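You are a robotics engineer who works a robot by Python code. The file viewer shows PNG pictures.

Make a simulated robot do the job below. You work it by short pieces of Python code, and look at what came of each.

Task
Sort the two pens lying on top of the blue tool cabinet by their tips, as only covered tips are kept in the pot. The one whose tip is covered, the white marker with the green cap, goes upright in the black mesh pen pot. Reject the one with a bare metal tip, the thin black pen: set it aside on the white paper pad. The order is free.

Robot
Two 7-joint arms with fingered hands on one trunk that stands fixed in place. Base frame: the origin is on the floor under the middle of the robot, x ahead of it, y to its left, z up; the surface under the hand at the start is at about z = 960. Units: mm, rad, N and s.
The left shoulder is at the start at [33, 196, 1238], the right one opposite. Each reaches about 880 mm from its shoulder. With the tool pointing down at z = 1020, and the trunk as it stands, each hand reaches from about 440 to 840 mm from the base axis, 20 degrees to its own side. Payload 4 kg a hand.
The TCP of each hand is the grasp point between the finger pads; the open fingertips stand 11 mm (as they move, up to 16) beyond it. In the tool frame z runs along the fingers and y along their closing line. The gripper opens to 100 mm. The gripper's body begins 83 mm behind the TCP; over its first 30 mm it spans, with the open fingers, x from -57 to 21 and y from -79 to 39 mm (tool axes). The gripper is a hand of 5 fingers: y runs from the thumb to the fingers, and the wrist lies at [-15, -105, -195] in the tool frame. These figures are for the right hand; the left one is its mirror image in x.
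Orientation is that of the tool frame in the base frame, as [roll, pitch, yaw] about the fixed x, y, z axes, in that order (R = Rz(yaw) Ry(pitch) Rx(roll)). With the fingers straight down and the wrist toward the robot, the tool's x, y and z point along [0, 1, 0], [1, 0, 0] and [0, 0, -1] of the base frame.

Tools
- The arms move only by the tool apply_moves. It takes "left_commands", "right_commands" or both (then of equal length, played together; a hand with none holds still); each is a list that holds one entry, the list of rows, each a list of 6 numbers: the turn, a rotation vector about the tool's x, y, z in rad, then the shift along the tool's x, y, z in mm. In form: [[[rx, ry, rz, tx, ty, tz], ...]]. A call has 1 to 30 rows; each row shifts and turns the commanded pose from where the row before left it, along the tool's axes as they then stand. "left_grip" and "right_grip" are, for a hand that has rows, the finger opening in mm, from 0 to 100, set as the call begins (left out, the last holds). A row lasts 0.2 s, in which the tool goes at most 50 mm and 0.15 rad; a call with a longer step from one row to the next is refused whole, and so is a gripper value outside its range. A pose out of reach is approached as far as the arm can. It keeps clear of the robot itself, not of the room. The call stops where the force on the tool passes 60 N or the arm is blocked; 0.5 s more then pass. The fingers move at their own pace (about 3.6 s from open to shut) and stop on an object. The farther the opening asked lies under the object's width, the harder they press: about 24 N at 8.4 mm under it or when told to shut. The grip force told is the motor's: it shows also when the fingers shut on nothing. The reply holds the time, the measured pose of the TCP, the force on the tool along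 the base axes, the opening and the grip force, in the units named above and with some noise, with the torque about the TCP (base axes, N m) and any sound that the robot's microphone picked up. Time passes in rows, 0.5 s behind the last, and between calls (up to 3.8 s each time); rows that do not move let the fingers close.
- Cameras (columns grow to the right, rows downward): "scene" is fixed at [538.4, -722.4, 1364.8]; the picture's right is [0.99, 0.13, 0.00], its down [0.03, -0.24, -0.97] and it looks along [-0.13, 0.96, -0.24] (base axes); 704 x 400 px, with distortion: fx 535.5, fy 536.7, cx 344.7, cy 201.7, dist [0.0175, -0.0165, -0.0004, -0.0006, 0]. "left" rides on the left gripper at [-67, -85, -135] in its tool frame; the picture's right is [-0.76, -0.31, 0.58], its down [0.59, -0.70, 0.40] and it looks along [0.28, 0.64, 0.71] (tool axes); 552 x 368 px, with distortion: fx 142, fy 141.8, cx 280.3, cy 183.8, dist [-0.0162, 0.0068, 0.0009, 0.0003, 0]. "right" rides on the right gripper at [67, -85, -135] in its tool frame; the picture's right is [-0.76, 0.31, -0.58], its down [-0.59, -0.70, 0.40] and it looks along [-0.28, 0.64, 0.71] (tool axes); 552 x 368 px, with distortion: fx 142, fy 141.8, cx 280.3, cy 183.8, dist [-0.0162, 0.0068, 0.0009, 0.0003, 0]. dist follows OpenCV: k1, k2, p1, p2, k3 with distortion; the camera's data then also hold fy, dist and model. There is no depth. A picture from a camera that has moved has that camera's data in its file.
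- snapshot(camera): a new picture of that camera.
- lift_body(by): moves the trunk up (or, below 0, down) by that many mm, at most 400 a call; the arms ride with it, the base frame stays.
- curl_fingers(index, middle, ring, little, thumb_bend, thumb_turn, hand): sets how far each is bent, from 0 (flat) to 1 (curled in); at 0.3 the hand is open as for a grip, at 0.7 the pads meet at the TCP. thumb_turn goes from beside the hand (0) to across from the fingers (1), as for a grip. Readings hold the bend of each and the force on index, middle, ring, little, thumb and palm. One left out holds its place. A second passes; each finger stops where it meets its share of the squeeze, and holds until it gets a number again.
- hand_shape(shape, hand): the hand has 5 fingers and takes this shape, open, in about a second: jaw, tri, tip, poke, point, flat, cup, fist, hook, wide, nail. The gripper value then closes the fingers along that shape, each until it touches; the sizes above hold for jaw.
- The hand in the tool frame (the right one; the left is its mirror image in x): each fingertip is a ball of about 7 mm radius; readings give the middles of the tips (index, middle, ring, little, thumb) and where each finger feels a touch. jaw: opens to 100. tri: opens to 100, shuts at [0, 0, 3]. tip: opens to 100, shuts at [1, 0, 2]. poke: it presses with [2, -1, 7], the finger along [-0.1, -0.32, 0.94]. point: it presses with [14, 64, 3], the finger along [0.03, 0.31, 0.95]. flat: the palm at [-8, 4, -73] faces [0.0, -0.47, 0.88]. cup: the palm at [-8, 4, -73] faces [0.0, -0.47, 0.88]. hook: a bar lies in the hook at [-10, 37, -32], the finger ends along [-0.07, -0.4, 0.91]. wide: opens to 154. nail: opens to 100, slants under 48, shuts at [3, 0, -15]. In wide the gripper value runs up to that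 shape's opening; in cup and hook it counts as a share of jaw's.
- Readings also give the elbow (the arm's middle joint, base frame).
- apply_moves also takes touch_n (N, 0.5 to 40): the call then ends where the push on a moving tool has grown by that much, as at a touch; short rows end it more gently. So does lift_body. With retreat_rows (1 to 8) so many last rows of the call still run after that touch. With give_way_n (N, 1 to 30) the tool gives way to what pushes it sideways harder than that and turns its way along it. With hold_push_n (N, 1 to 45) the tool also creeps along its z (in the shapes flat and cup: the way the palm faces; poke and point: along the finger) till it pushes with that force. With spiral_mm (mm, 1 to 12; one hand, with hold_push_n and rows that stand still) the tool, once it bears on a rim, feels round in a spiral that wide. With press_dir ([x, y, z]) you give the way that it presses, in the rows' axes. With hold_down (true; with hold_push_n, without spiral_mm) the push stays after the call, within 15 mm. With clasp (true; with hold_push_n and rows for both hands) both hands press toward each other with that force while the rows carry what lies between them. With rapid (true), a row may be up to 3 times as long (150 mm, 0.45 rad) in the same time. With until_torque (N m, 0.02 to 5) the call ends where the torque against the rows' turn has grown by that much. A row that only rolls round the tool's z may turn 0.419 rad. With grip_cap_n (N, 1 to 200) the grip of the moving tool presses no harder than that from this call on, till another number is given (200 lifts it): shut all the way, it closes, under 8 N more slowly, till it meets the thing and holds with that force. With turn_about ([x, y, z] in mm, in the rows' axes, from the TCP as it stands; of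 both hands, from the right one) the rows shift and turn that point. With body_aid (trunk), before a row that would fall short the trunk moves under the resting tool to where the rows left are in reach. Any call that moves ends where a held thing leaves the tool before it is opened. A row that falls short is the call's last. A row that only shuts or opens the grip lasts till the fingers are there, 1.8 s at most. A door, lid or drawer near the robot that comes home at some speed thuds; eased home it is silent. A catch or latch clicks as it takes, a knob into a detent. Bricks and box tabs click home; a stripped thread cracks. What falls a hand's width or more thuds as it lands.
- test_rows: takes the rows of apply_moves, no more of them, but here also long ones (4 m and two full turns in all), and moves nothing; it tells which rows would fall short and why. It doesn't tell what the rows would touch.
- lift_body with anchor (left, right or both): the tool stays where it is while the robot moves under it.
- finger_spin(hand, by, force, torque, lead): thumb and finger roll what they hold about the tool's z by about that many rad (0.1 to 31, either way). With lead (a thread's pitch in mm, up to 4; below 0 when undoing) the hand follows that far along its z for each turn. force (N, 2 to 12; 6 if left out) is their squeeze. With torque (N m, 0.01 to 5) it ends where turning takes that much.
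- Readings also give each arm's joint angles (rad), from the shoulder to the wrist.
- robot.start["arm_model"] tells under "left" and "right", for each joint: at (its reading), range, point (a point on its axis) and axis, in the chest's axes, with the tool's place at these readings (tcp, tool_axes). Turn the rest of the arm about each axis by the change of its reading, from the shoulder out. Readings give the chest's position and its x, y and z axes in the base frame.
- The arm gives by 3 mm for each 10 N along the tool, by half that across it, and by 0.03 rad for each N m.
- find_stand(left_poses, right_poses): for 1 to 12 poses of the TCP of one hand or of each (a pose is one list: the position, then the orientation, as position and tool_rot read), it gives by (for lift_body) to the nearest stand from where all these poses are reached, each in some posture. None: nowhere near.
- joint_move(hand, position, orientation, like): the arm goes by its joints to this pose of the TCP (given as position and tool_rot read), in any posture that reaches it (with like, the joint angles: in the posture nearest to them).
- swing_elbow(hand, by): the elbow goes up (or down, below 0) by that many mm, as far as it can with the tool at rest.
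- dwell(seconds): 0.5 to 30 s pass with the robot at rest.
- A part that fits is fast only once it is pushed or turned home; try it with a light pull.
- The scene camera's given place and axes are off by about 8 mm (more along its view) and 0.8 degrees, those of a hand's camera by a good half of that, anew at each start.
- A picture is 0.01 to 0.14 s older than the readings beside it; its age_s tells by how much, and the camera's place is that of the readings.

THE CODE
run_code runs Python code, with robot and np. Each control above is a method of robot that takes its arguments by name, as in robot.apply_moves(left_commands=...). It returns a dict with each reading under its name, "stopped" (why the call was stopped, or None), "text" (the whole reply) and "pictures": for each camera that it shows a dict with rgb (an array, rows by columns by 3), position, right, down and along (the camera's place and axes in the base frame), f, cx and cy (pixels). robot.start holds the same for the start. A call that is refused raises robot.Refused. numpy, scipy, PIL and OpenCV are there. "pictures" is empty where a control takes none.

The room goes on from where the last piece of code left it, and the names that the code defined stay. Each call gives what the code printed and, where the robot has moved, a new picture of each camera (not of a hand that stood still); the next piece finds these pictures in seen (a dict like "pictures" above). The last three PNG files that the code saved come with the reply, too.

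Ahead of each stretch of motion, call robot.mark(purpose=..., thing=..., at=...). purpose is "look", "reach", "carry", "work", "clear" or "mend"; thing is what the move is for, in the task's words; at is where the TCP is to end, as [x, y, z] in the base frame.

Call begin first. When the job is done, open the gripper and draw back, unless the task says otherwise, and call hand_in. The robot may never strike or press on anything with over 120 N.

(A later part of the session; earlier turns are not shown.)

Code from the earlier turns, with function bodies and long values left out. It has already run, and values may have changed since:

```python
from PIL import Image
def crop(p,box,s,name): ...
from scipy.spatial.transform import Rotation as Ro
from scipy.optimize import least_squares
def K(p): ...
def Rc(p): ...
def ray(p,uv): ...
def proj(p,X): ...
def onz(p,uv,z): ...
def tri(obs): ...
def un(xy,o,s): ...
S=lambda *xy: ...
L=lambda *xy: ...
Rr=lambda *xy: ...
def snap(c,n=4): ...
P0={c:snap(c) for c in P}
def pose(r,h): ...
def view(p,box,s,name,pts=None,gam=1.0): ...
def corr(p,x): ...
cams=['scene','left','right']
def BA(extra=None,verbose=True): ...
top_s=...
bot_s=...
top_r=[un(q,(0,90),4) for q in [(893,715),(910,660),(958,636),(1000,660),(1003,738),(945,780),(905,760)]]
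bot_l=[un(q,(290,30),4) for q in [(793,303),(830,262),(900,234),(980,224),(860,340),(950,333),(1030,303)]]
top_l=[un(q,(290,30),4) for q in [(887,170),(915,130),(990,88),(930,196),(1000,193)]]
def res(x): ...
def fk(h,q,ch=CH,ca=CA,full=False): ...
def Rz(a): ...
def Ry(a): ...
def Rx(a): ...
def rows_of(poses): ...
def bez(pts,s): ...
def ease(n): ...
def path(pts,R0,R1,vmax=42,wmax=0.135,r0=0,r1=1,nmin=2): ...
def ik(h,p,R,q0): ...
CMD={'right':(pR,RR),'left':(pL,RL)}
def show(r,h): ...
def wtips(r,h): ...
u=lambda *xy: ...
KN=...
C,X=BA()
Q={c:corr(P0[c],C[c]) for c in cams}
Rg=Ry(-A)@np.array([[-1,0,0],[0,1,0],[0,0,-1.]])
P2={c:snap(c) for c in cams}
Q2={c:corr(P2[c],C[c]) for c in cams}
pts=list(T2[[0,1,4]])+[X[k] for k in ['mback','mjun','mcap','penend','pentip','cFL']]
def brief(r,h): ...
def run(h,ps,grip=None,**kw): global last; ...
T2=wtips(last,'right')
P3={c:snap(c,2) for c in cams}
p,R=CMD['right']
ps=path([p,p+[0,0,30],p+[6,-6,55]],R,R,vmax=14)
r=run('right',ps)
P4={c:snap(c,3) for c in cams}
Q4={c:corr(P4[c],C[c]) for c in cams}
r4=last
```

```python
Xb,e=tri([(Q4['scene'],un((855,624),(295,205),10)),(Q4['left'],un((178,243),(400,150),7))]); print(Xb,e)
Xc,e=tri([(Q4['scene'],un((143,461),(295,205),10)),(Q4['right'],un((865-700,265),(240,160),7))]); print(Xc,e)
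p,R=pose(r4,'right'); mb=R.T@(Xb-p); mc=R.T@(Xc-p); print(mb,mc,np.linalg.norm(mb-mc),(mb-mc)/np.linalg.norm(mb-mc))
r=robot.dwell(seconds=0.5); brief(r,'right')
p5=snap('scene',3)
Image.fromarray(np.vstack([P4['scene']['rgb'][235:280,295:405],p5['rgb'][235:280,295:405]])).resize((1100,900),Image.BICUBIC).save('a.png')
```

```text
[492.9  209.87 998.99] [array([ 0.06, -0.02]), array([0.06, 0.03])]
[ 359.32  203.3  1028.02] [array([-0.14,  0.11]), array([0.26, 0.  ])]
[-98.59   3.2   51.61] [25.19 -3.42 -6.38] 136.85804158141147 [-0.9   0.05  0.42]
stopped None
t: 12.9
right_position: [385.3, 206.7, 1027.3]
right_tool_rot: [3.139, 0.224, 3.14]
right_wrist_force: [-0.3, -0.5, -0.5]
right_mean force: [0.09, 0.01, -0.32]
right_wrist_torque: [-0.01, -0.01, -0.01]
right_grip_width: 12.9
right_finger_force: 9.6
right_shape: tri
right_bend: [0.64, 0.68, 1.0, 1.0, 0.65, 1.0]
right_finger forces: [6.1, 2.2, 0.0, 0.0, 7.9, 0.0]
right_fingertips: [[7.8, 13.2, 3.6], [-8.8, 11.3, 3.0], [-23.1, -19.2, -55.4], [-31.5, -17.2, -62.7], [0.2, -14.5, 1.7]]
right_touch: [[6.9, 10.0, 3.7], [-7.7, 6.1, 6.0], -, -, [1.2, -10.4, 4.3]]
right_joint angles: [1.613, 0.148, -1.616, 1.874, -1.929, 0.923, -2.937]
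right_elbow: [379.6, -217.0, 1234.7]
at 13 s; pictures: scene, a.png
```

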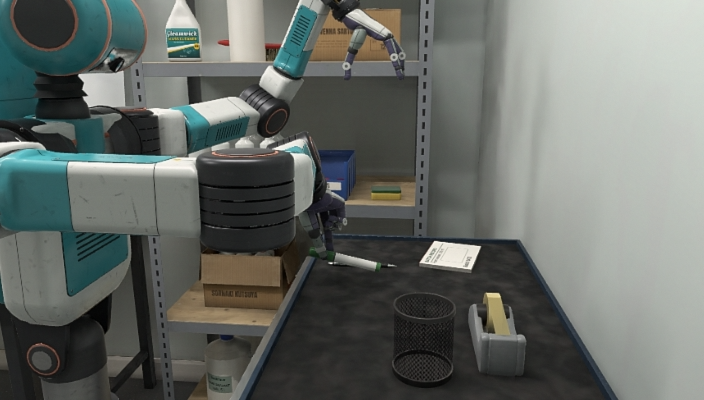

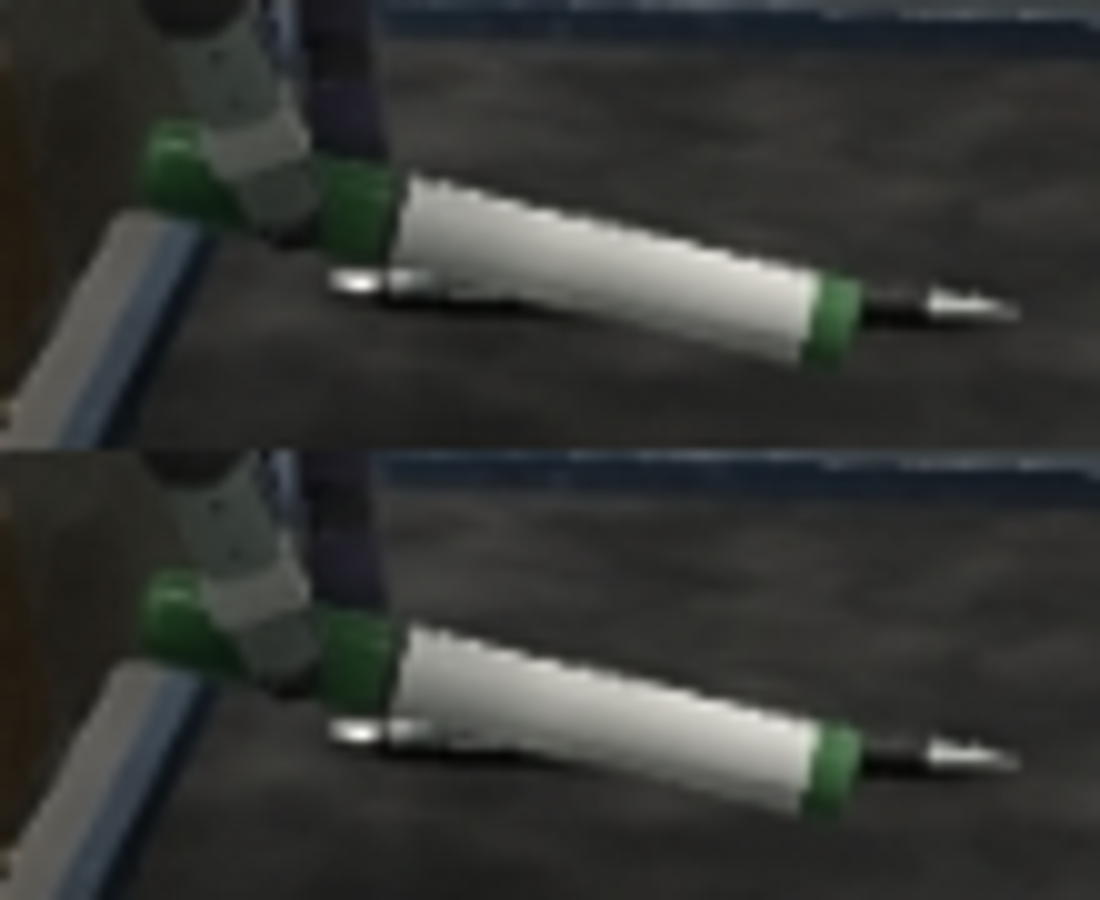

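```python
def potres(x):
    r=[]
    for c,pts,z in [('scene',top_s,x[3]),('scene',bot_s,x[4]),('right',top_r,x[3]),('left',bot_l,x[4]),('left',top_l,x[3])]:
        t=np.linspace(0,2*np.pi,3000); U=proj(Q[c],np.c_[x[0]+x[2]*np.cos(t),x[1]+x[2]*np.sin(t),z+0*t])
        r+=[np.linalg.norm(U-u,axis=1).min() for u in pts]
    return r
s=least_squares(potres,[566,-68,39.8,1058,970],diff_step=1e-4); print(s.x); POT=s.x[:2]; RIM=s.x[3]
def align(R,d,to=np.array([0,0,-1.])):
    w=R@d; ax=np.cross(w,to); return Ro.from_rotvec(ax/np.linalg.norm(ax)*np.arccos(w@to)).as_matrix()@R
md=(mb-mc)/np.linalg.norm(mb-mc)
Rp=align(Rz(-86)@Ry(90)@Rg,md); print(Rp)
Bt=np.r_[POT,RIM+25]; Pp=Bt-Rp@mb; print(Pp)
p,R=CMD['right']
ps=path([p,p+[20,-20,110],Pp+[-40,70,25],Pp],R,Rp,r0=0.02,r1=0.95); print(len(ps))
q=np.array(last['right_joint angles'])
for a,b in ps:
    q,e=ik('right',a,b,q); print(a+b@mb,a+b@[-15,-105,-195],q,round(e,1))
print(robot.test_rows(right_commands=[rows_of(ps)])['text'])
```

```text
[ 566.04  -69.74   39.89 1058.06  969.43]
[[ 0.02  1.   -0.08]
 [ 0.43  0.06  0.9 ]
 [ 0.9  -0.05 -0.42]]
[ 568.53  -74.49 1194.26]
19
[ 495.18  209.   1000.39] [ 358.25  100.8  1221.88] [ 1.61  0.15 -1.62  1.87 -1.93  0.92 -2.94] 0.0
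[ 496.29  207.83 1006.  ] [ 359.36   99.63 1227.48] [ 1.62  0.15 -1.61  1.87 -1.91  0.93 -2.95] 0.0
[ 498.33  199.36 1014.5 ] [ 365.87   89.26 1237.75] [ 1.62  0.19 -1.58  1.88 -1.89  0.92 -2.91] 0.0
[ 502.09  183.51 1026.03] [ 376.88   69.63 1251.57] [ 1.61  0.24 -1.53  1.89 -1.85  0.91 -2.84] 0.0
[ 506.58  165.29 1036.51] [ 388.39   46.89 1263.51] [ 1.6   0.31 -1.49  1.91 -1.82  0.89 -2.78] 0.0
[ 511.58  145.26 1045.97] [ 400.08   21.66 1273.57] [ 1.59  0.37 -1.44  1.92 -1.78  0.88 -2.72] 0.0
[ 516.94  123.94 1054.42] [ 411.65   -5.42 1281.78] [ 1.58  0.44 -1.4   1.93 -1.73  0.86 -2.67] 0.0
[ 522.47  101.85 1061.92] [ 422.83  -33.76 1288.18] [ 1.56  0.51 -1.36  1.93 -1.69  0.84 -2.62] 0.0
[ 528.04   79.48 1068.47] [ 433.36  -62.73 1292.8 ] [ 1.55  0.58 -1.33  1.93 -1.65  0.82 -2.57] 0.0
[ 533.51   57.29 1074.1 ] [ 443.03  -91.77 1295.7 ] [ 1.53  0.64 -1.29  1.92 -1.6   0.8  -2.52] 0.0
[ 538.76   35.74 1078.81] [ 451.64 -120.3  1296.92] [ 1.51  0.7  -1.26  1.91 -1.56  0.77 -2.47] 0.0
[ 543.68   15.24 1082.58] [ 459.01 -147.77 1296.53] [ 1.49  0.76 -1.24  1.9  -1.52  0.75 -2.42] 0.0
[ 548.14   -3.79 1085.41] [ 464.99 -173.64 1294.57] [ 1.47  0.81 -1.22  1.89 -1.48  0.73 -2.36] 0.0
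[ 552.06  -20.98 1087.25] [ 469.44 -197.43 1291.09] [ 1.45  0.86 -1.2   1.87 -1.46  0.7  -2.29] 0.0
[ 555.32  -35.96 1088.04] [ 472.26 -218.63 1286.13] [ 1.43  0.9  -1.2   1.86 -1.44  0.67 -2.21] 0.0
[ 557.8   -48.38 1087.7 ] [ 473.33 -236.81 1279.72] [ 1.42  0.94 -1.19  1.85 -1.44  0.64 -2.11] 0.0
[ 559.39  -57.92 1086.15] [ 472.56 -251.52 1271.87] [ 1.4   0.98 -1.2   1.85 -1.45  0.61 -2.  ] 0.0
[ 564.23  -66.59 1084.09] [ 477.23 -260.47 1269.44] [ 1.39  0.98 -1.19  1.83 -1.41  0.61 -2.04] 0.0
[ 566.04  -69.74 1083.06] [ 479.04 -263.62 1268.41] [ 1.39  0.98 -1.18  1.82 -1.4   0.61 -2.06] 0.0
every row is in reach
right fingertips at the last pose, as now bent (base frame): [[581.0, -66.0, 1199.0], [578.0, -74.0, 1184.0], [552.0, -135.0, 1198.0], [555.0, -146.0, 1193.0], [552.0, -73.0, 1194.0]]
at 13 s; pictures: scene
```

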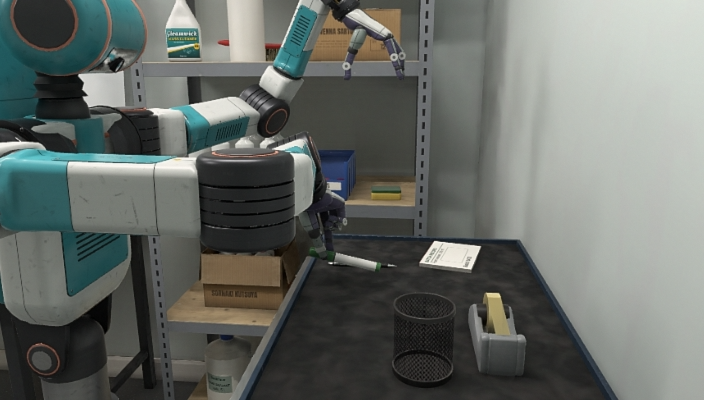

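```python
robot.mark(purpose='carry',thing='white marker with the green cap',at=[568,-74,1076])
ps=path([p,p+[20,-20,110],Pp+[-40,70,25],Pp],R,Rp,wmax=0.125)
r=run('right',ps); r5=r
P5={c:snap(c,3) for c in cams}; Q5={c:corr(P5[c],C[c]) for c in cams}
p,R=pose(r,'right'); t=np.linspace(0,2*np.pi,13)
ring=list(np.c_[POT[0]+40*np.cos(t),POT[1]+40*np.sin(t),RIM+0*t])
pts=[p+R@mb,p+R@mc,np.r_[POT,RIM],np.r_[POT,963]]+ring
view(Q5['right'],(240,170,360,300),8,'a.png',pts,0.6)
view(Q5['scene'],(360,150,500,400),4,'c.png',pts,0.7)
```

```text
stopped None
t: 16.8
right_position: [567.5, -73.1, 1194.5]
right_tool_rot: [-3.027, -1.133, 1.528]
right_wrist_force: [-0.2, -0.2, 0.4]
right_wrist_torque: [0.01, -0.01, 0.0]
right_grip_width: 13.4
right_finger_force: 10.3
right_shape: tri
right_bend: [0.63, 0.67, 1.0, 1.0, 0.65, 1.0]
right_finger forces: [6.8, 1.6, 0.0, 0.0, 7.8, 0.0]
right_fingertips: [[7.8, 13.2, 3.6], [-8.8, 11.3, 3.0], [-23.1, -19.2, -55.4], [-31.5, -17.2, -62.7], [0.2, -14.5, 1.7]]
right_touch: [[7.9, 9.8, 2.8], [-8.3, 6.9, 5.7], -, -, [0.6, -10.2, 4.0]]
right_joint angles: [1.363, 0.983, -1.155, 1.833, -1.428, 0.625, -2.039]
right_elbow: [240.6, -464.2, 1200.3]
right joints allow a turn about the tool's z of: [2.618, -0.524]
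err [-1.03  1.39  0.24] [ 0.16  0.01 -0.21]
at 17 s; pictures: scene, right, a.png, c.png
```

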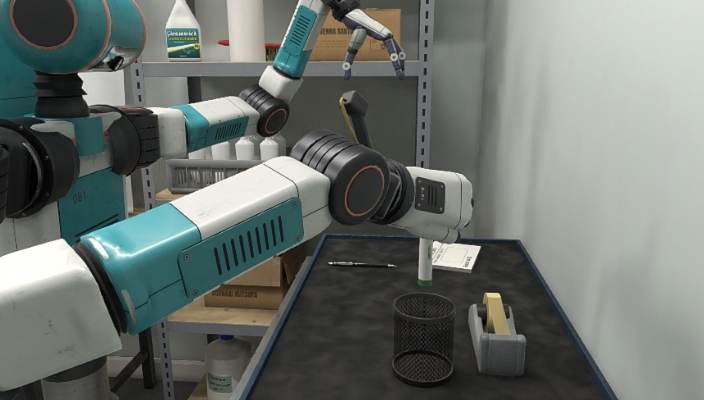

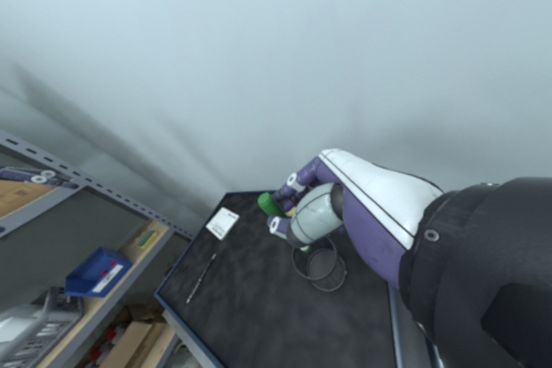

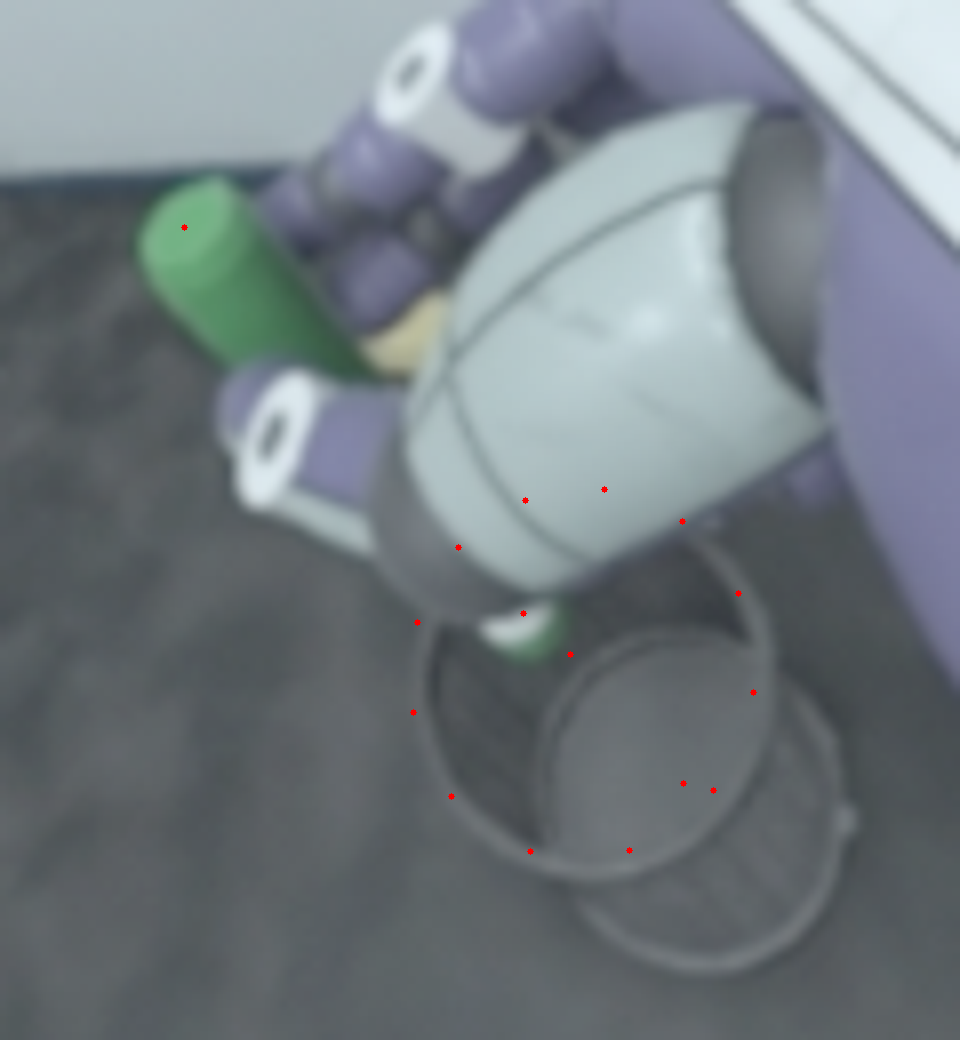

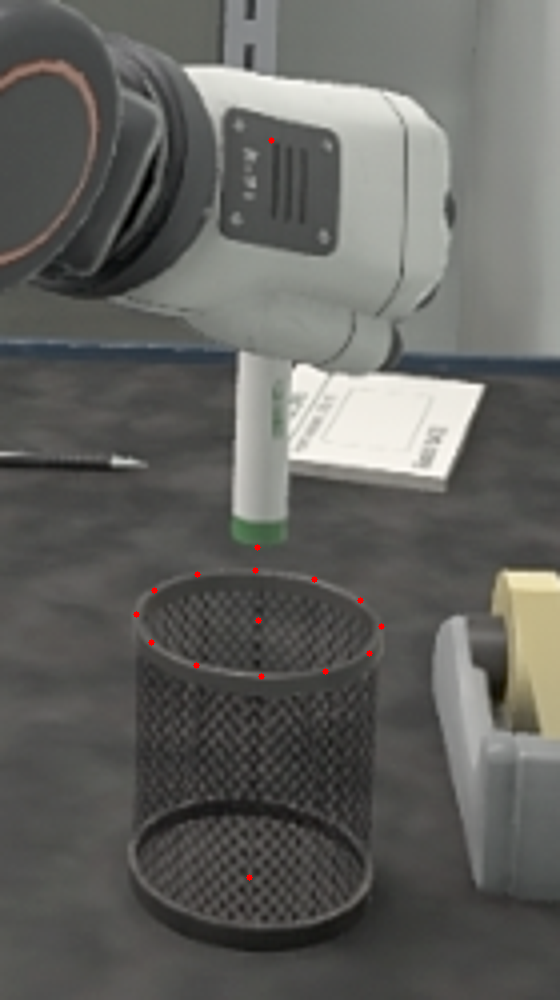

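```python
p,R=pose(r5,'right')
KN.append(('scene',P5['scene'],p+R@mb,un((259,534),(360,150),4),1.0))
C,X=BA(extra=lambda X:[(X['mcap'][2]-968.8)/1.0,(X['penend'][2]-964.5)/1.0])
Q={c:corr(P0[c],C[c]) for c in cams}; Q['r5']=corr(P5['right'],C['right'])
top5=[un(q,(240,170),8) for q in [(432,635),(424,700),(450,780),(510,848),(590,872),(670,853),(730,790),(767,670),(745,590),(700,540)]]
bot5=[un(q,(240,170),8) for q in [(590,915),(700,968),(800,925),(845,820),(825,730),(680,628),(590,660),(540,760)]]
def potres(x):
    r=[]
    for c,pts,z in [('scene',top_s,x[3]),('scene',bot_s,x[4]),('right',top_r,x[3]),('r5',top5,x[3]),('r5',bot5,x[4])]:
        t=np.linspace(0,2*np.pi,3000); U=proj(Q[c],np.c_[x[0]+x[2]*np.cos(t),x[1]+x[2]*np.sin(t),z+0*t])
        r+=[np.linalg.norm(U-u,axis=1).min() for u in pts]
    return r
s=least_squares(potres,[566,-72,39.8,1056,968],diff_step=1e-4); print(s.x,np.array(s.fun)); POT=s.x[:2]; RIM=s.x[3]
print(p+R@mb,p+R@mc)
```

```text
cost 13.105689752016268
scene [-0.62  0.75  0.39] [  0.05   0.84 -10.38]
left [-0.44 -0.12  0.07] [ 4.25 -0.72  3.29]
right [-0.31  0.17  0.24] [ 1.43 -0.15 -3.19]
padA [567.43 316.64 969.64] [1.22 1.7  1.41] [ 0.08  0.22  0.22 -0.37 -0.23 -0.15]
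padB [604.4 462.2 969.7] [1.47 2.24 1.46] [ 0.06  0.15  0.02  0.26  0.02 -0.02]
padC [708.35 437.2  969.69] [1.74 2.41 1.46] [ 0.39  0.11  0.19  0.13 -0.2   0.13]
padD [670.12 290.93 969.53] [1.36 1.87 1.44] [ 0.09 -0.27  0.19 -0.34 -0.16  0.02]
pentip [522.13 305.12 964.69] [1.23 1.67 1.15] [-0.37 -0.18 -0.49 -0.25  0.11  0.17]
penend [379.48 305.12 964.87] [1.05 1.4  0.86] [ 0.31  0.4   0.02  0.14 -0.11 -0.11]
mback [490.37 213.36 968.87] [1.52 2.03 1.71] [ 0.21  0.09  0.3   0.18 -0.09 -0.18]
mjun [402.36 211.69 971.32] [1.48 2.   2.59] [ 0.26 -0.77  0.93 -0.54  0.07 -0.79 -0.85 -1.01]
mcap [353.69 212.72 968.79] [1.33 1.6  0.88] [ 0.66 -0.21  0.16  0.15 -0.19 -0.05]
cFL [342.04 487.08 970.3 ] [1.64 2.1  1.68] [-0.86  0.07 -0.09  0.02  0.72  0.29]
cFR [799.29 490.48 970.36] [2.06 3.09 1.77] [-0.2   0.13 -0.38 -0.13  0.1  -0.  ]
cNR [ 796.46 -182.3   970.48] [3.42 4.47 1.97] [-0.09  0.33  0.73  0.34]
[ 0.22 -0.06 -0.14 -0.18  0.51 -0.1  -0.5  -0.29 -0.33 -0.09 -0.14  0.54 -0.01 -0.26  0.36 -0.2  -0.19  0.26 -0.32 -0.02  0.1   0.28  0.15 -0.08  0.34 -0.37
  0.05 -0.61 -0.35  2.25]
[ 565.46  -71.26   40.24 1056.88  968.73] [0.34 0.4  0.23 0.29 0.36 0.45 0.42 0.26 0.38 0.4  0.25 0.39 0.59 0.72 0.24 0.34 0.14 0.3  0.04 0.2  0.22 0.35 0.11 1.43 0.74 0.58 0.52 0.48 0.17 1.24 0.86
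 0.81 0.17 0.66 0.86 0.01 0.31 0.07 0.69 0.85 0.96 0.34 0.29 0.01 0.23 0.47 0.47]
[ 565.    -68.02 1083.31] [ 565.03  -68.41 1220.17]
at 17 s; pictures: none, as the robot has not moved
```

```python
p,R=CMD['right']
e=p+[0.5,-9,-100]
robot.mark(purpose='carry',thing='white marker with the green cap',at=[568,-83,1073])
r=run('right',path([p,p+[0,-6,-30],e+[0,0,25],e],R,R,vmax=20))
if not r['stopped']:
    r=run('right',[(e+[0,0,-2.5*i],R) for i in range(12)],touch_n=1.5)
r6=r
P6={c:snap(c,3) for c in cams}; Q6={c:corr(P6[c],C[c]) for c in cams}
p,R=pose(r,'right'); print(p+R@mb, wtips(r,'right'))
pts=[p+R@mb,p+R@mc]
view(Q6['right'],(230,160,380,310),7,'a.png',pts,0.6)
view(Q6['scene'],(360,240,530,400),6,'c.png',pts,0.7)
```

```text
stopped None
t: 18.8
right_position: [567.9, -83.7, 1096.1]
right_tool_rot: [-3.03, -1.131, 1.532]
right_wrist_force: [0.4, -0.4, 0.1]
right_wrist_torque: [0.0, 0.01, -0.03]
right_grip_width: 13.4
right_finger_force: 9.7
right_shape: tri
right_bend: [0.63, 0.67, 1.0, 1.0, 0.65, 1.0]
right_finger forces: [6.7, 1.6, 0.0, 0.1, 7.8, 0.0]
right_fingertips: [[7.8, 13.2, 3.6], [-8.8, 11.3, 3.0], [-23.1, -19.2, -55.4], [-31.5, -17.2, -62.7], [0.2, -14.5, 1.7]]
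right_touch: [[7.8, 9.7, 3.4], [-8.2, 6.6, 6.0], -, -, [1.3, -10.2, 4.0]]
right_joint angles: [1.152, 0.993, -1.168, 1.812, -1.408, 0.482, -2.234]
right_elbow: [226.4, -468.1, 1157.4]
right joints allow a turn about the tool's z of: [2.793, -0.349]
err [-1.13 -0.21  1.84] [ 0.05 -0.05 -0.14]
stopped stopped in row 11 (right hand): the force on the tool changed by as much as was asked; the commanded pose now lies on the row's line, as far along as the tool got
t: 21.6
right_position: [568.1, -82.5, 1071.2]
right_tool_rot: [-3.03, -1.131, 1.532]
right_wrist_force: [0.0, -1.1, -0.5]
right_wrist_torque: [-0.01, -0.01, 0.0]
right_grip_width: 15.2
right_finger_force: 10.0
right_shape: tri
right_bend: [0.64, 0.67, 1.0, 1.0, 0.64, 1.0]
right_finger forces: [6.8, 1.9, 0.2, 0.1, 8.0, 0.0]
right_fingertips: [[9.5, 15.2, 4.9], [-9.1, 12.4, 2.3], [-23.1, -19.2, -55.4], [-31.5, -17.2, -62.7], [0.3, -13.9, 2.1]]
right_touch: [[8.7, 11.0, 4.2], [-6.5, 7.0, 5.2], -, -, [2.0, -9.6, 3.6]]
right_joint angles: [1.103, 0.981, -1.164, 1.789, -1.396, 0.456, -2.29]
right_elbow: [227.4, -467.5, 1147.0]
right joints allow a turn about the tool's z of: [2.793, -0.349]
stopped in row 11 (right hand): the force on the tool changed by as much as was asked; the commanded pose now lies on the row's line, as far along as the tool got
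err [-0.93  0.99  4.44] [ 0.05 -0.05 -0.14]
[565.72 -77.65 960.  ] [[ 583.04  -73.09 1077.  ]
 [ 580.14  -83.52 1061.4 ]
 [ 552.81 -143.54 1074.65]
 [ 555.22 -153.58 1070.04]
 [ 554.09  -81.34 1071.24]]
at 22 s; pictures: scene, right, a.png, c.png
```

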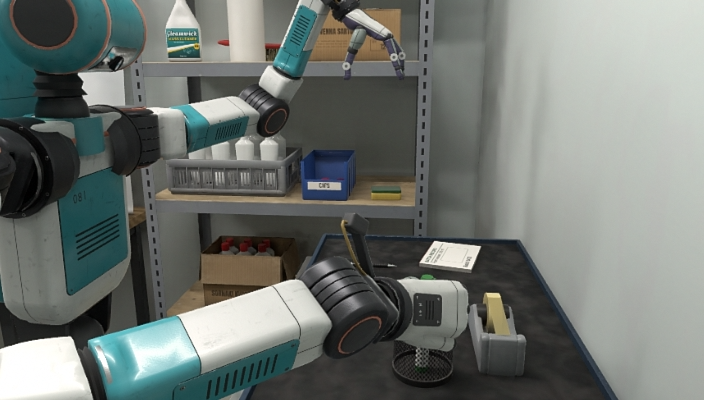

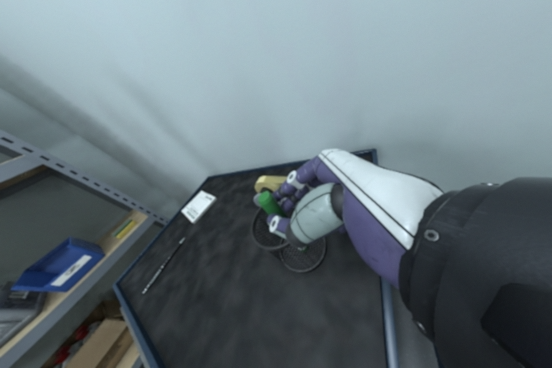

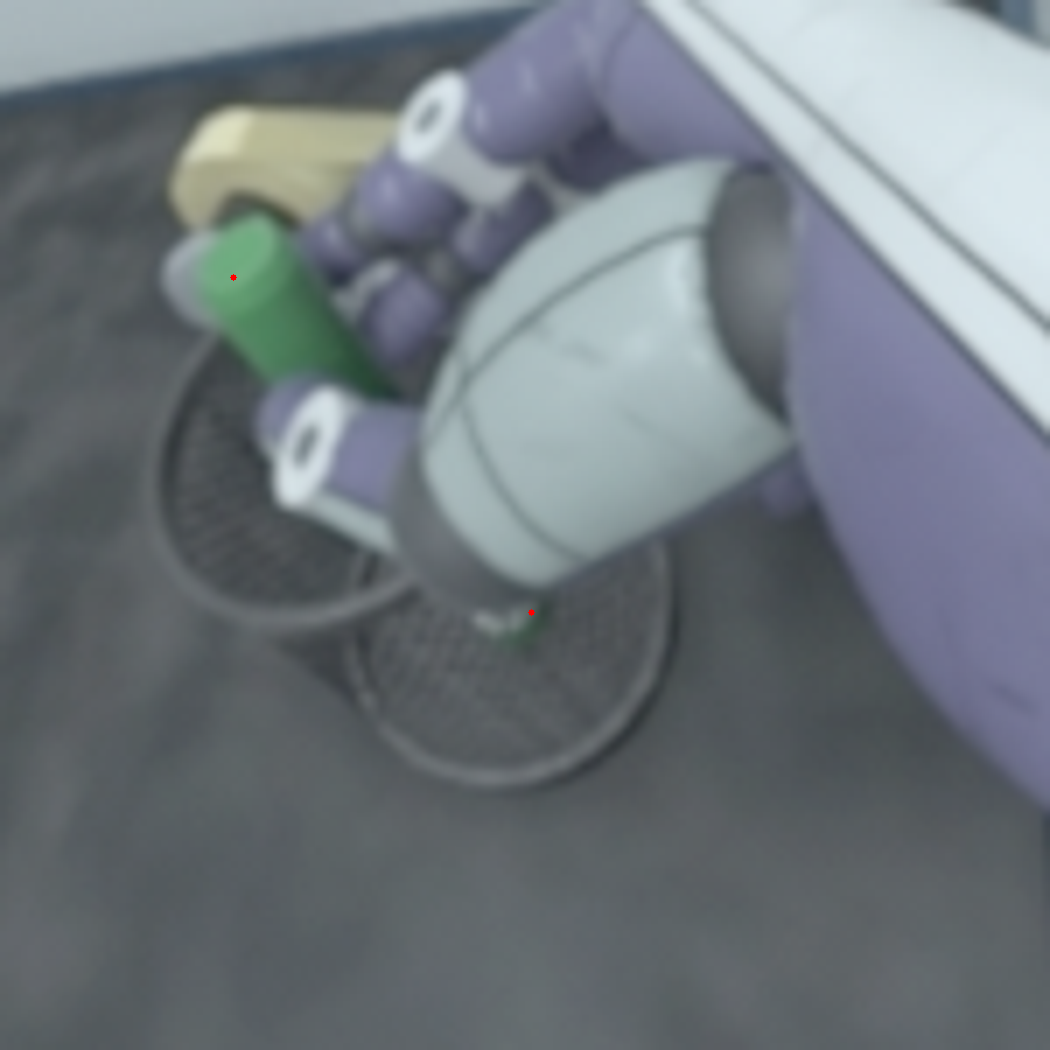

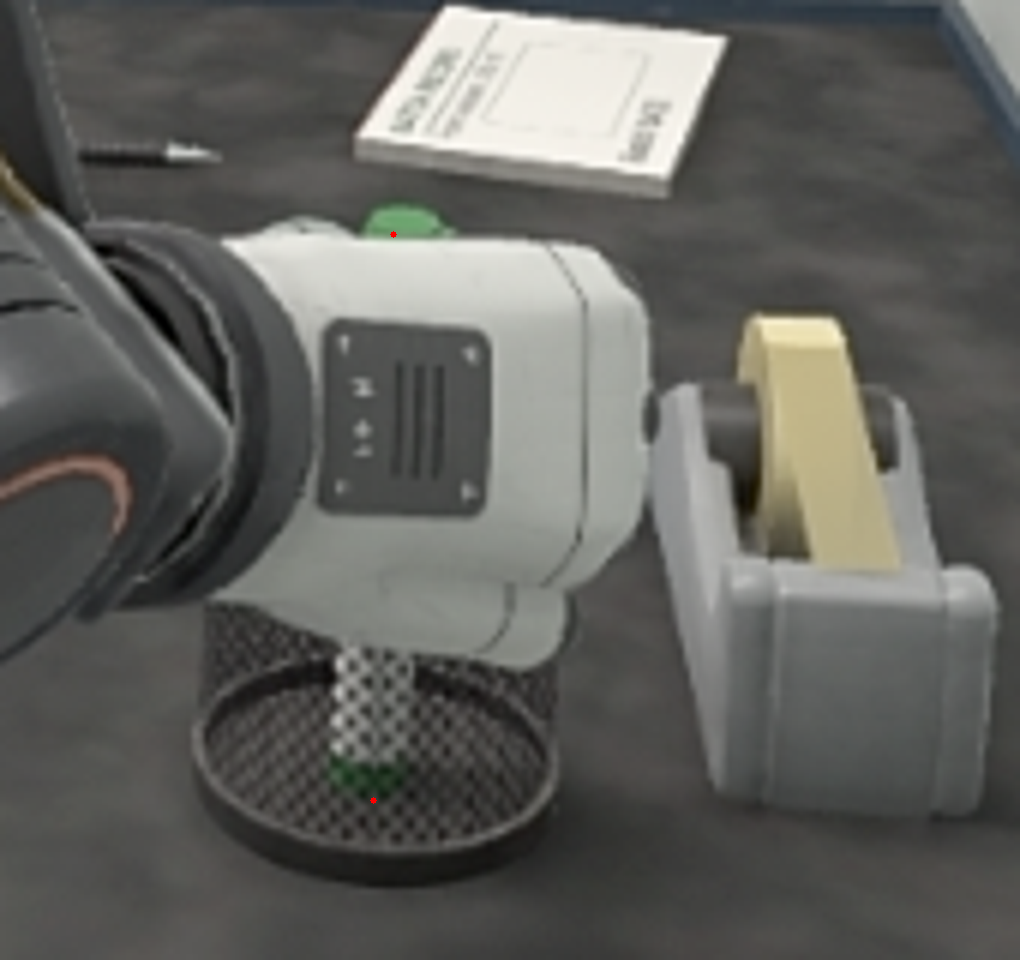

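```python
p,R=CMD['right']
END=p+[-45,-115,150]
robot.mark(purpose='clear',thing='white marker with the green cap',at=END.tolist())
r=run('right',[(p,R)]*2,grip=32)
if max(r['right_finger forces'])<1.0 and r['right_grip_width']>27:
    ps=path([p,p+[0,0,70],p+[0,-15,130],END],R,R,vmax=30); print(len(ps))
    r=run('right',ps,grip=55)
P7={c:snap(c,3) for c in cams}; Q7={c:corr(P7[c],C[c]) for c in cams}
view(Q7['right'],(200,160,350,310),7,'a.png',None,0.6)
view(Q7['scene'],(360,240,530,400),6,'c.png',None,0.7)
```

```text
stopped None
t: 23.3
right_position: [567.6, -82.6, 1071.7]
right_tool_rot: [-3.03, -1.131, 1.532]
right_wrist_force: [0.3, 0.0, -0.3]
right_mean force: [0.02, 0.13, -0.09]
right_wrist_torque: [0.0, 0.04, 0.03]
right_grip_width: 32.8
right_finger_force: 0.0
right_shape: tri
right_bend: [0.57, 0.58, 0.95, 0.96, 0.57, 1.0]
right_finger forces: [0.0, 0.3, 0.0, 0.0, 0.0, 0.1]
right_fingertips: [[8.8, 22.9, 4.7], [-9.3, 22.9, 2.5], [-22.4, -17.0, -43.2], [-34.3, -15.6, -50.4], [0.3, -24.4, 2.5]]
right_joint angles: [1.103, 0.983, -1.166, 1.792, -1.398, 0.456, -2.288]
right_elbow: [225.8, -465.8, 1144.5]
right joints allow a turn about the tool's z of: [2.793, -0.349]
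err [-0.5 -0.1  0.5] [0. 0. 0.]
13
stopped None
t: 26.4
right_position: [522.2, -198.8, 1220.8]
right_tool_rot: [-3.03, -1.131, 1.532]
right_wrist_force: [-0.1, -0.4, -0.1]
right_wrist_torque: [0.02, 0.01, 0.02]
right_grip_width: 55.7
right_finger_force: 0.1
right_shape: tri
right_bend: [0.48, 0.48, 0.94, 0.96, 0.48, 1.0]
right_finger forces: [0.0, 0.0, 0.0, 0.0, 0.0, 0.0]
right_fingertips: [[8.2, 34.6, 3.5], [-8.8, 34.3, 3.8], [-22.5, -16.6, -40.9], [-32.9, -16.3, -48.6], [0.0, -34.9, 3.6]]
right_joint angles: [1.208, 1.269, -0.915, 1.85, -1.049, 0.78, -2.388]
right_elbow: [151.9, -517.3, 1205.0]
right joints allow a turn about the tool's z of: [2.443, -0.349]
err [-0.9 -1.3 -0.4] [-0. -0. -0.]
at 26 s; pictures: scene, right, a.png, c.png
```

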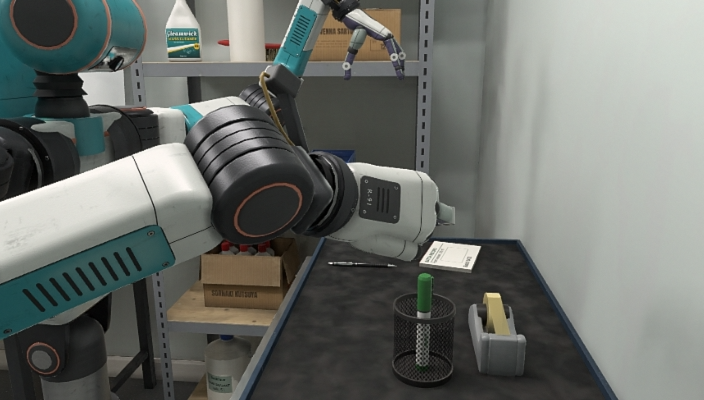

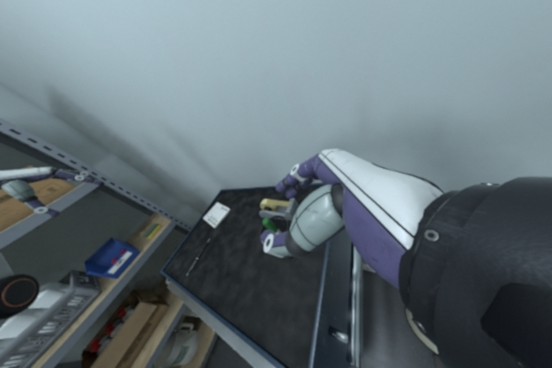

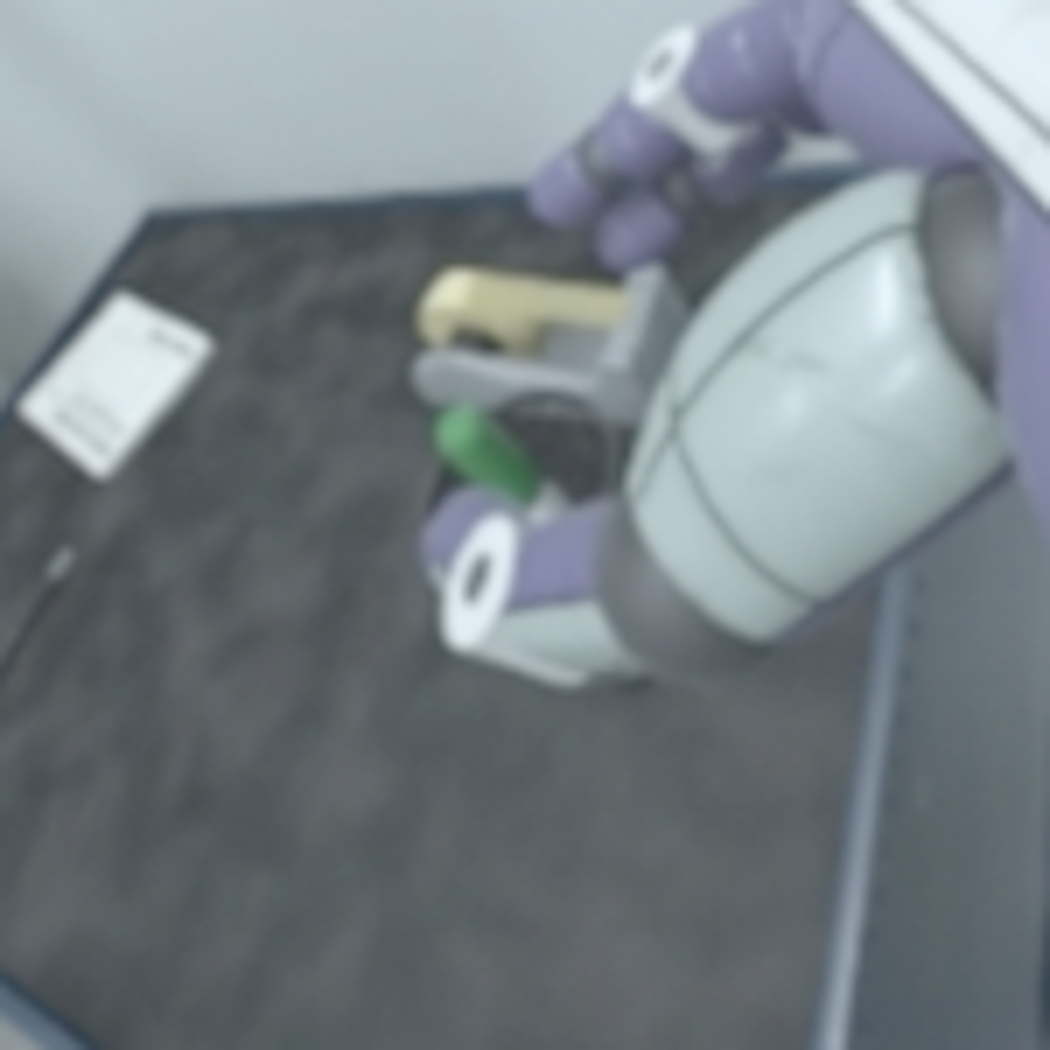

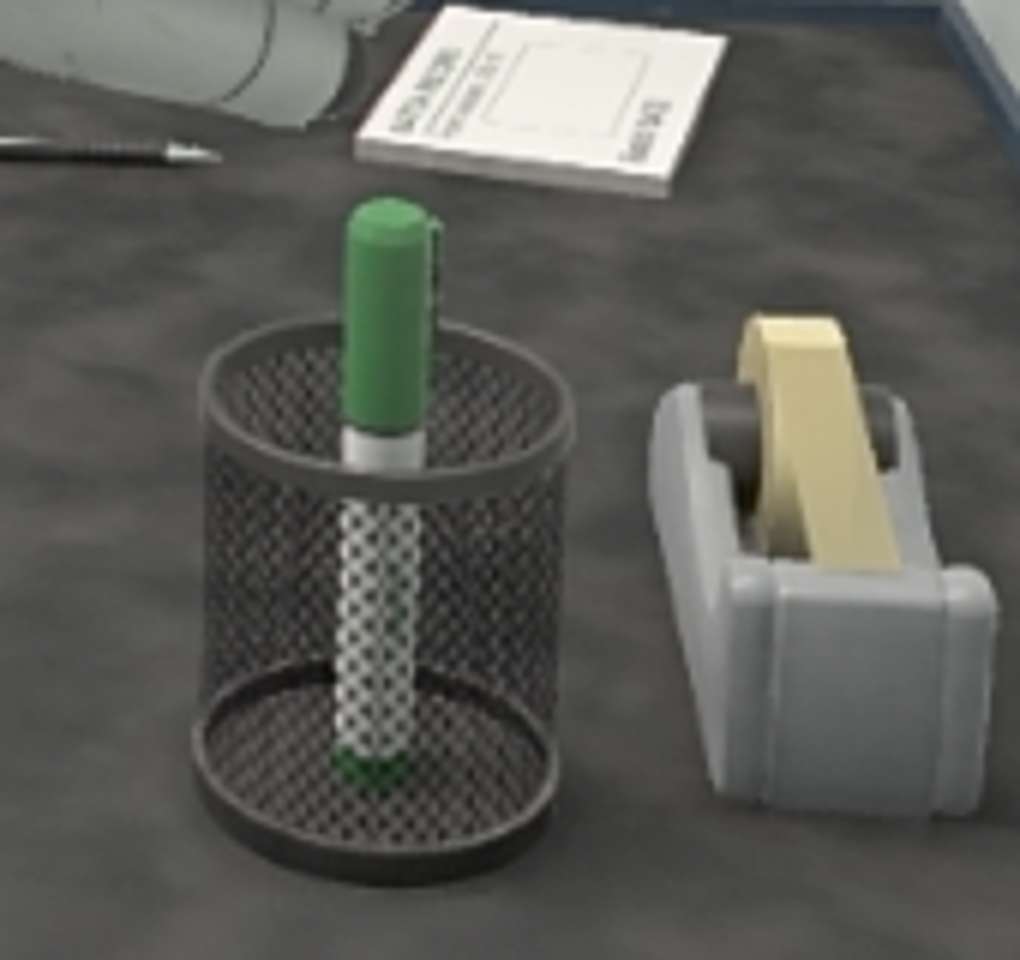

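```python
Rl=np.diag([1.,-1,-1]); PEN=(X['pentip']+X['penend'])/2; print(PEN)
PREL=np.array([PEN[0]+3,PEN[1],985.])
p,R=CMD['left']
ps=path([p,[457,360,1200],PREL+[0,0,100],PREL],R,Rl,r1=0.95); print(len(ps))
t=robot.test_rows(left_commands=[rows_of(ps)])['text']; print(t)
if t.startswith('every'):
    robot.mark(purpose='reach',thing='thin black pen',at=[PREL[0],PREL[1],955])
    r=robot.hand_shape(shape='nail',hand='left'); print(r['left_fingertips'])
    r=run('left',ps,grip=21); r8=r
    T8=wtips(r,'left'); print(T8)
    P8={c:snap(c,3) for c in cams}; Q8={c:corr(P8[c],C[c]) for c in cams}
    pts=[T8[0],T8[4],X['pentip'],X['penend'],PEN]
    view(Q8['left'],(220,150,350,280),8,'a.png',pts,0.6)
    view(Q8['scene'],(315,225,415,285),11,'c.png',pts,0.7)
```

```text
[450.8  305.12 964.78]
16
every row is in reach
left fingertips at the last pose, as now bent (base frame): [[447.0, 250.0, 985.0], [464.0, 248.0, 981.0], [481.0, 247.0, 985.0], [496.0, 252.0, 1006.0], [453.0, 363.0, 982.0]]
[[-0.1, 54.7, -1.3], [9.3, -11.2, -29.9], [24.2, -15.0, -35.0], [35.4, -13.7, -41.1], [0.0, -58.0, 2.5]]
stopped None
t: 30.8
left_position: [454.0, 306.4, 985.0]
left_tool_rot: [-3.141, -0.003, -0.003]
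left_wrist_force: [0.1, 1.0, -0.5]
left_wrist_torque: [-0.02, -0.02, -0.01]
left_grip_width: 21.0
left_finger_force: 0.0
left_shape: nail
left_bend: [0.72, 0.91, 0.93, 0.96, 0.48, 1.0]
left_finger forces: [0.1, 0.0, 0.1, 0.0, 0.0, 0.0]
left_fingertips: [[-3.8, 18.2, -14.6], [9.1, -11.0, -32.4], [24.3, -16.5, -41.5], [32.7, -16.1, -49.0], [-2.4, -17.6, -15.5]]
left_joint angles: [0.819, 1.129, -0.691, 1.67, 1.871, -1.478, -1.178]
left_elbow: [165.0, 497.9, 1135.5]
left joints allow a turn about the tool's z of: [2.094, -3.665]
err [0.2  1.28 0.  ] [ 0.03 -0.17 -0.17]
[[ 450.1   288.2   999.58]
 [ 463.04  317.35 1017.43]
 [ 478.22  322.8  1026.58]
 [ 486.6   322.37 1034.11]
 [ 451.61  324.   1000.5 ]]
at 31 s; pictures: scene, left, a.png, c.png
```

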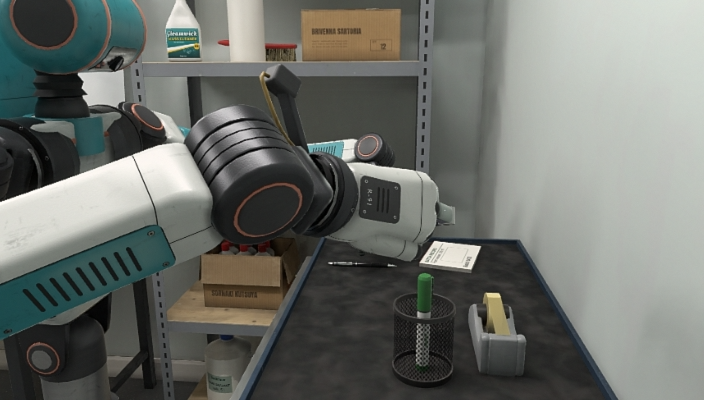

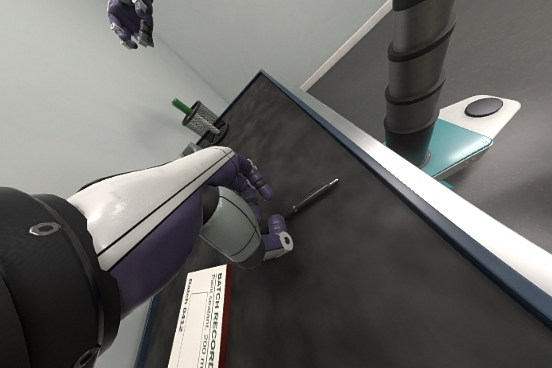

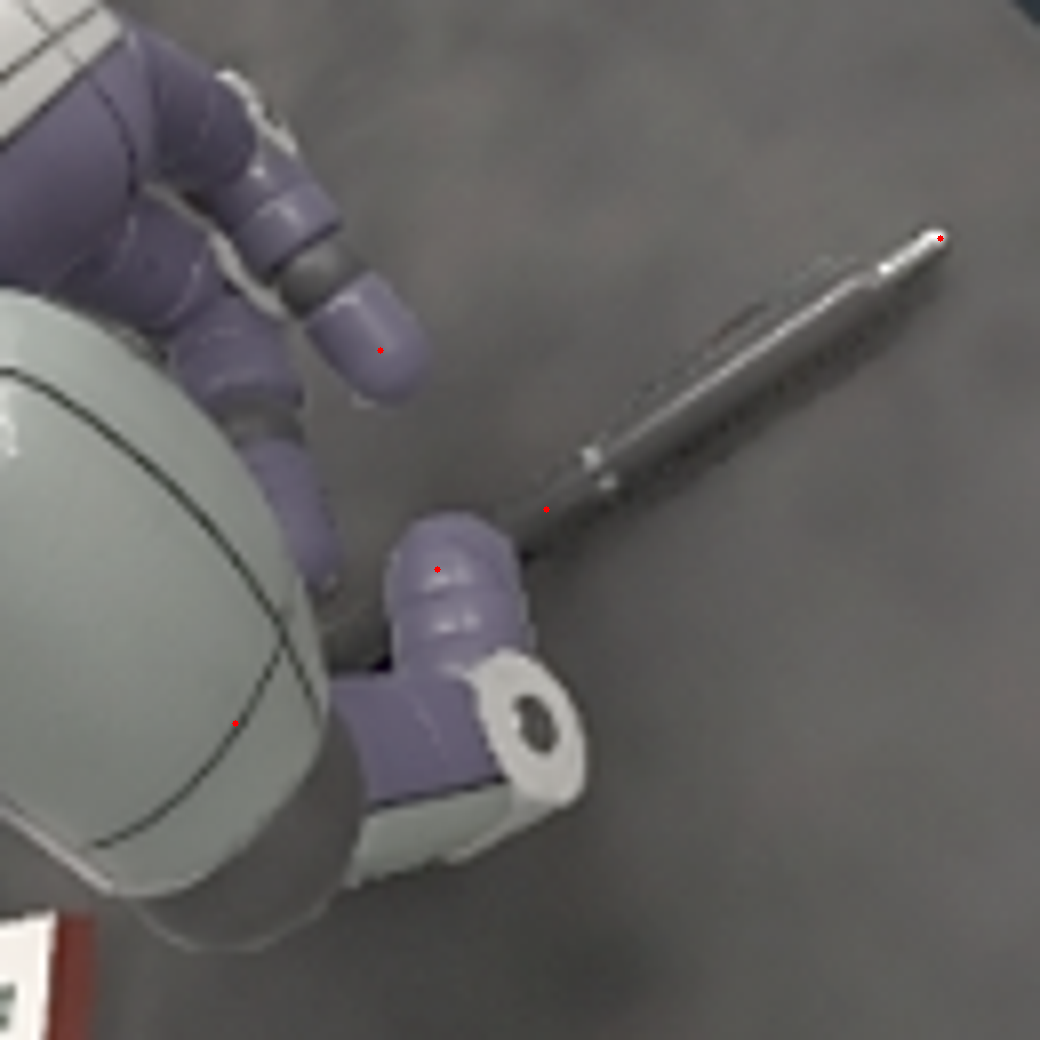

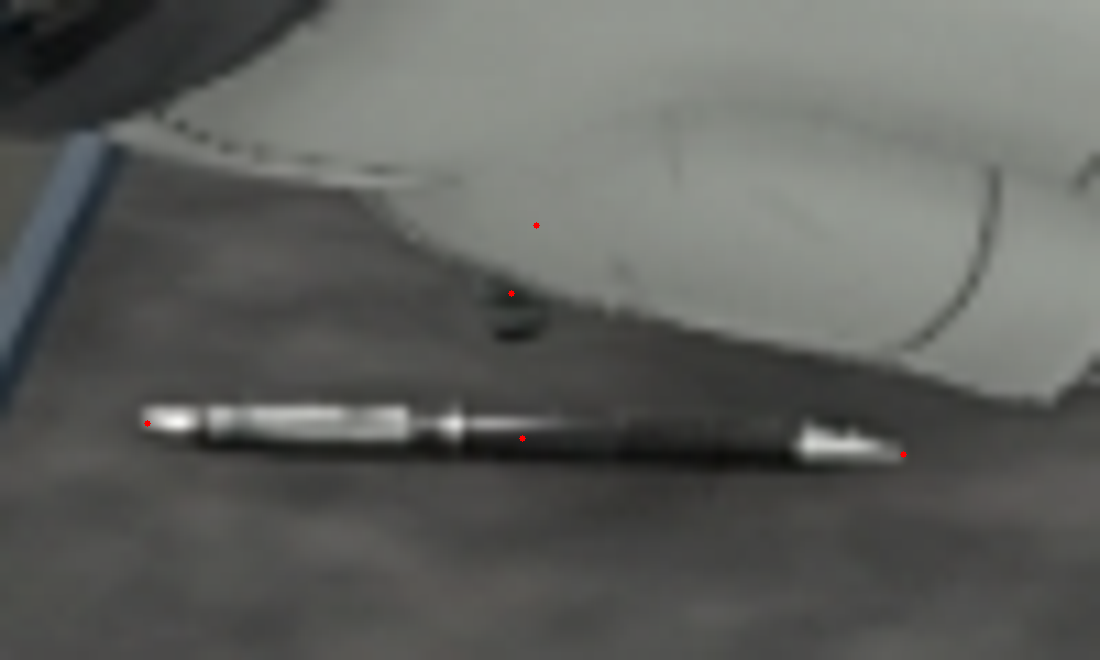

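```python
p,R=CMD['left']; e=np.array([p[0],p[1]-0.6,956.5])
robot.mark(purpose='reach',thing='thin black pen',at=[e[0],e[1],952])
r=run('left',path([p,e],R,R,vmax=9))
r=run('left',[(e,R)]*5,hold_push_n=3)
print(wtips(r,'left'))
P9={c:snap(c,2) for c in ['left','scene']}; Q9={c:corr(P9[c],C[c]) for c in P9}
T=wtips(r,'left'); pts=[T[0],T[4],X['pentip'],X['penend'],PEN]
view(Q9['left'],(220,150,350,280),8,'a.png',pts,0.6)
view(Q9['scene'],(315,225,415,285),11,'c.png',pts,0.7)
```

```text
stopped None
t: 32.8
left_position: [452.8, 303.4, 957.3]
left_tool_rot: [-3.141, -0.005, -0.001]
left_wrist_force: [-0.6, 0.2, 0.0]
left_wrist_torque: [0.0, 0.01, 0.01]
left_grip_width: 21.0
left_finger_force: 0.1
left_shape: nail
left_bend: [0.72, 0.91, 0.93, 0.96, 0.48, 1.0]
left_finger forces: [0.0, 0.0, 0.1, 0.1, 0.1, 0.0]
left_fingertips: [[-3.8, 18.2, -14.6], [9.1, -11.0, -32.4], [24.3, -16.5, -41.5], [32.7, -16.1, -49.0], [-2.4, -17.6, -15.5]]
left_joint angles: [0.773, 1.117, -0.703, 1.655, 1.848, -1.436, -1.215]
left_elbow: [161.3, 496.5, 1128.9]
left joints allow a turn about the tool's z of: [2.094, -3.665]
err [-1.   -1.12  0.8 ] [ 0.03 -0.29 -0.06]
stopped None
t: 34.0
left_position: [454.2, 304.7, 953.1]
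left_tool_rot: [3.141, -0.005, -0.001]
left_wrist_force: [-0.4, -0.4, 2.3]
left_mean force: [-0.18, 0.03, 0.44]
left_wrist_torque: [0.0, 0.01, 0.01]
left_grip_width: 21.0
left_finger_force: 0.1
left_shape: nail
left_bend: [0.73, 0.91, 0.93, 0.96, 0.48, 1.0]
left_finger forces: [2.5, 0.0, 0.1, 0.1, 0.0, 0.1]
left_fingertips: [[-2.8, 17.6, -14.5], [9.1, -11.0, -32.4], [24.3, -16.5, -41.5], [32.7, -16.1, -49.0], [-2.4, -17.6, -15.5]]
left_touch: [[-6.1, 15.5, -5.9], -, -, -, -]
left_joint angles: [0.768, 1.114, -0.703, 1.648, 1.847, -1.431, -1.222]
left_elbow: [160.0, 494.0, 1126.5]
left joints allow a turn about the tool's z of: [2.094, -3.665]
err [ 0.4   0.18 -3.4 ] [-0.03 -0.29 -0.06]
[[ 451.31  287.11  967.6 ]
 [ 463.15  315.71  985.54]
 [ 478.31  321.2   994.71]
 [ 486.67  320.8  1002.25]
 [ 451.74  322.31  968.58]]
at 34 s; pictures: scene, left, a.png, c.png
```

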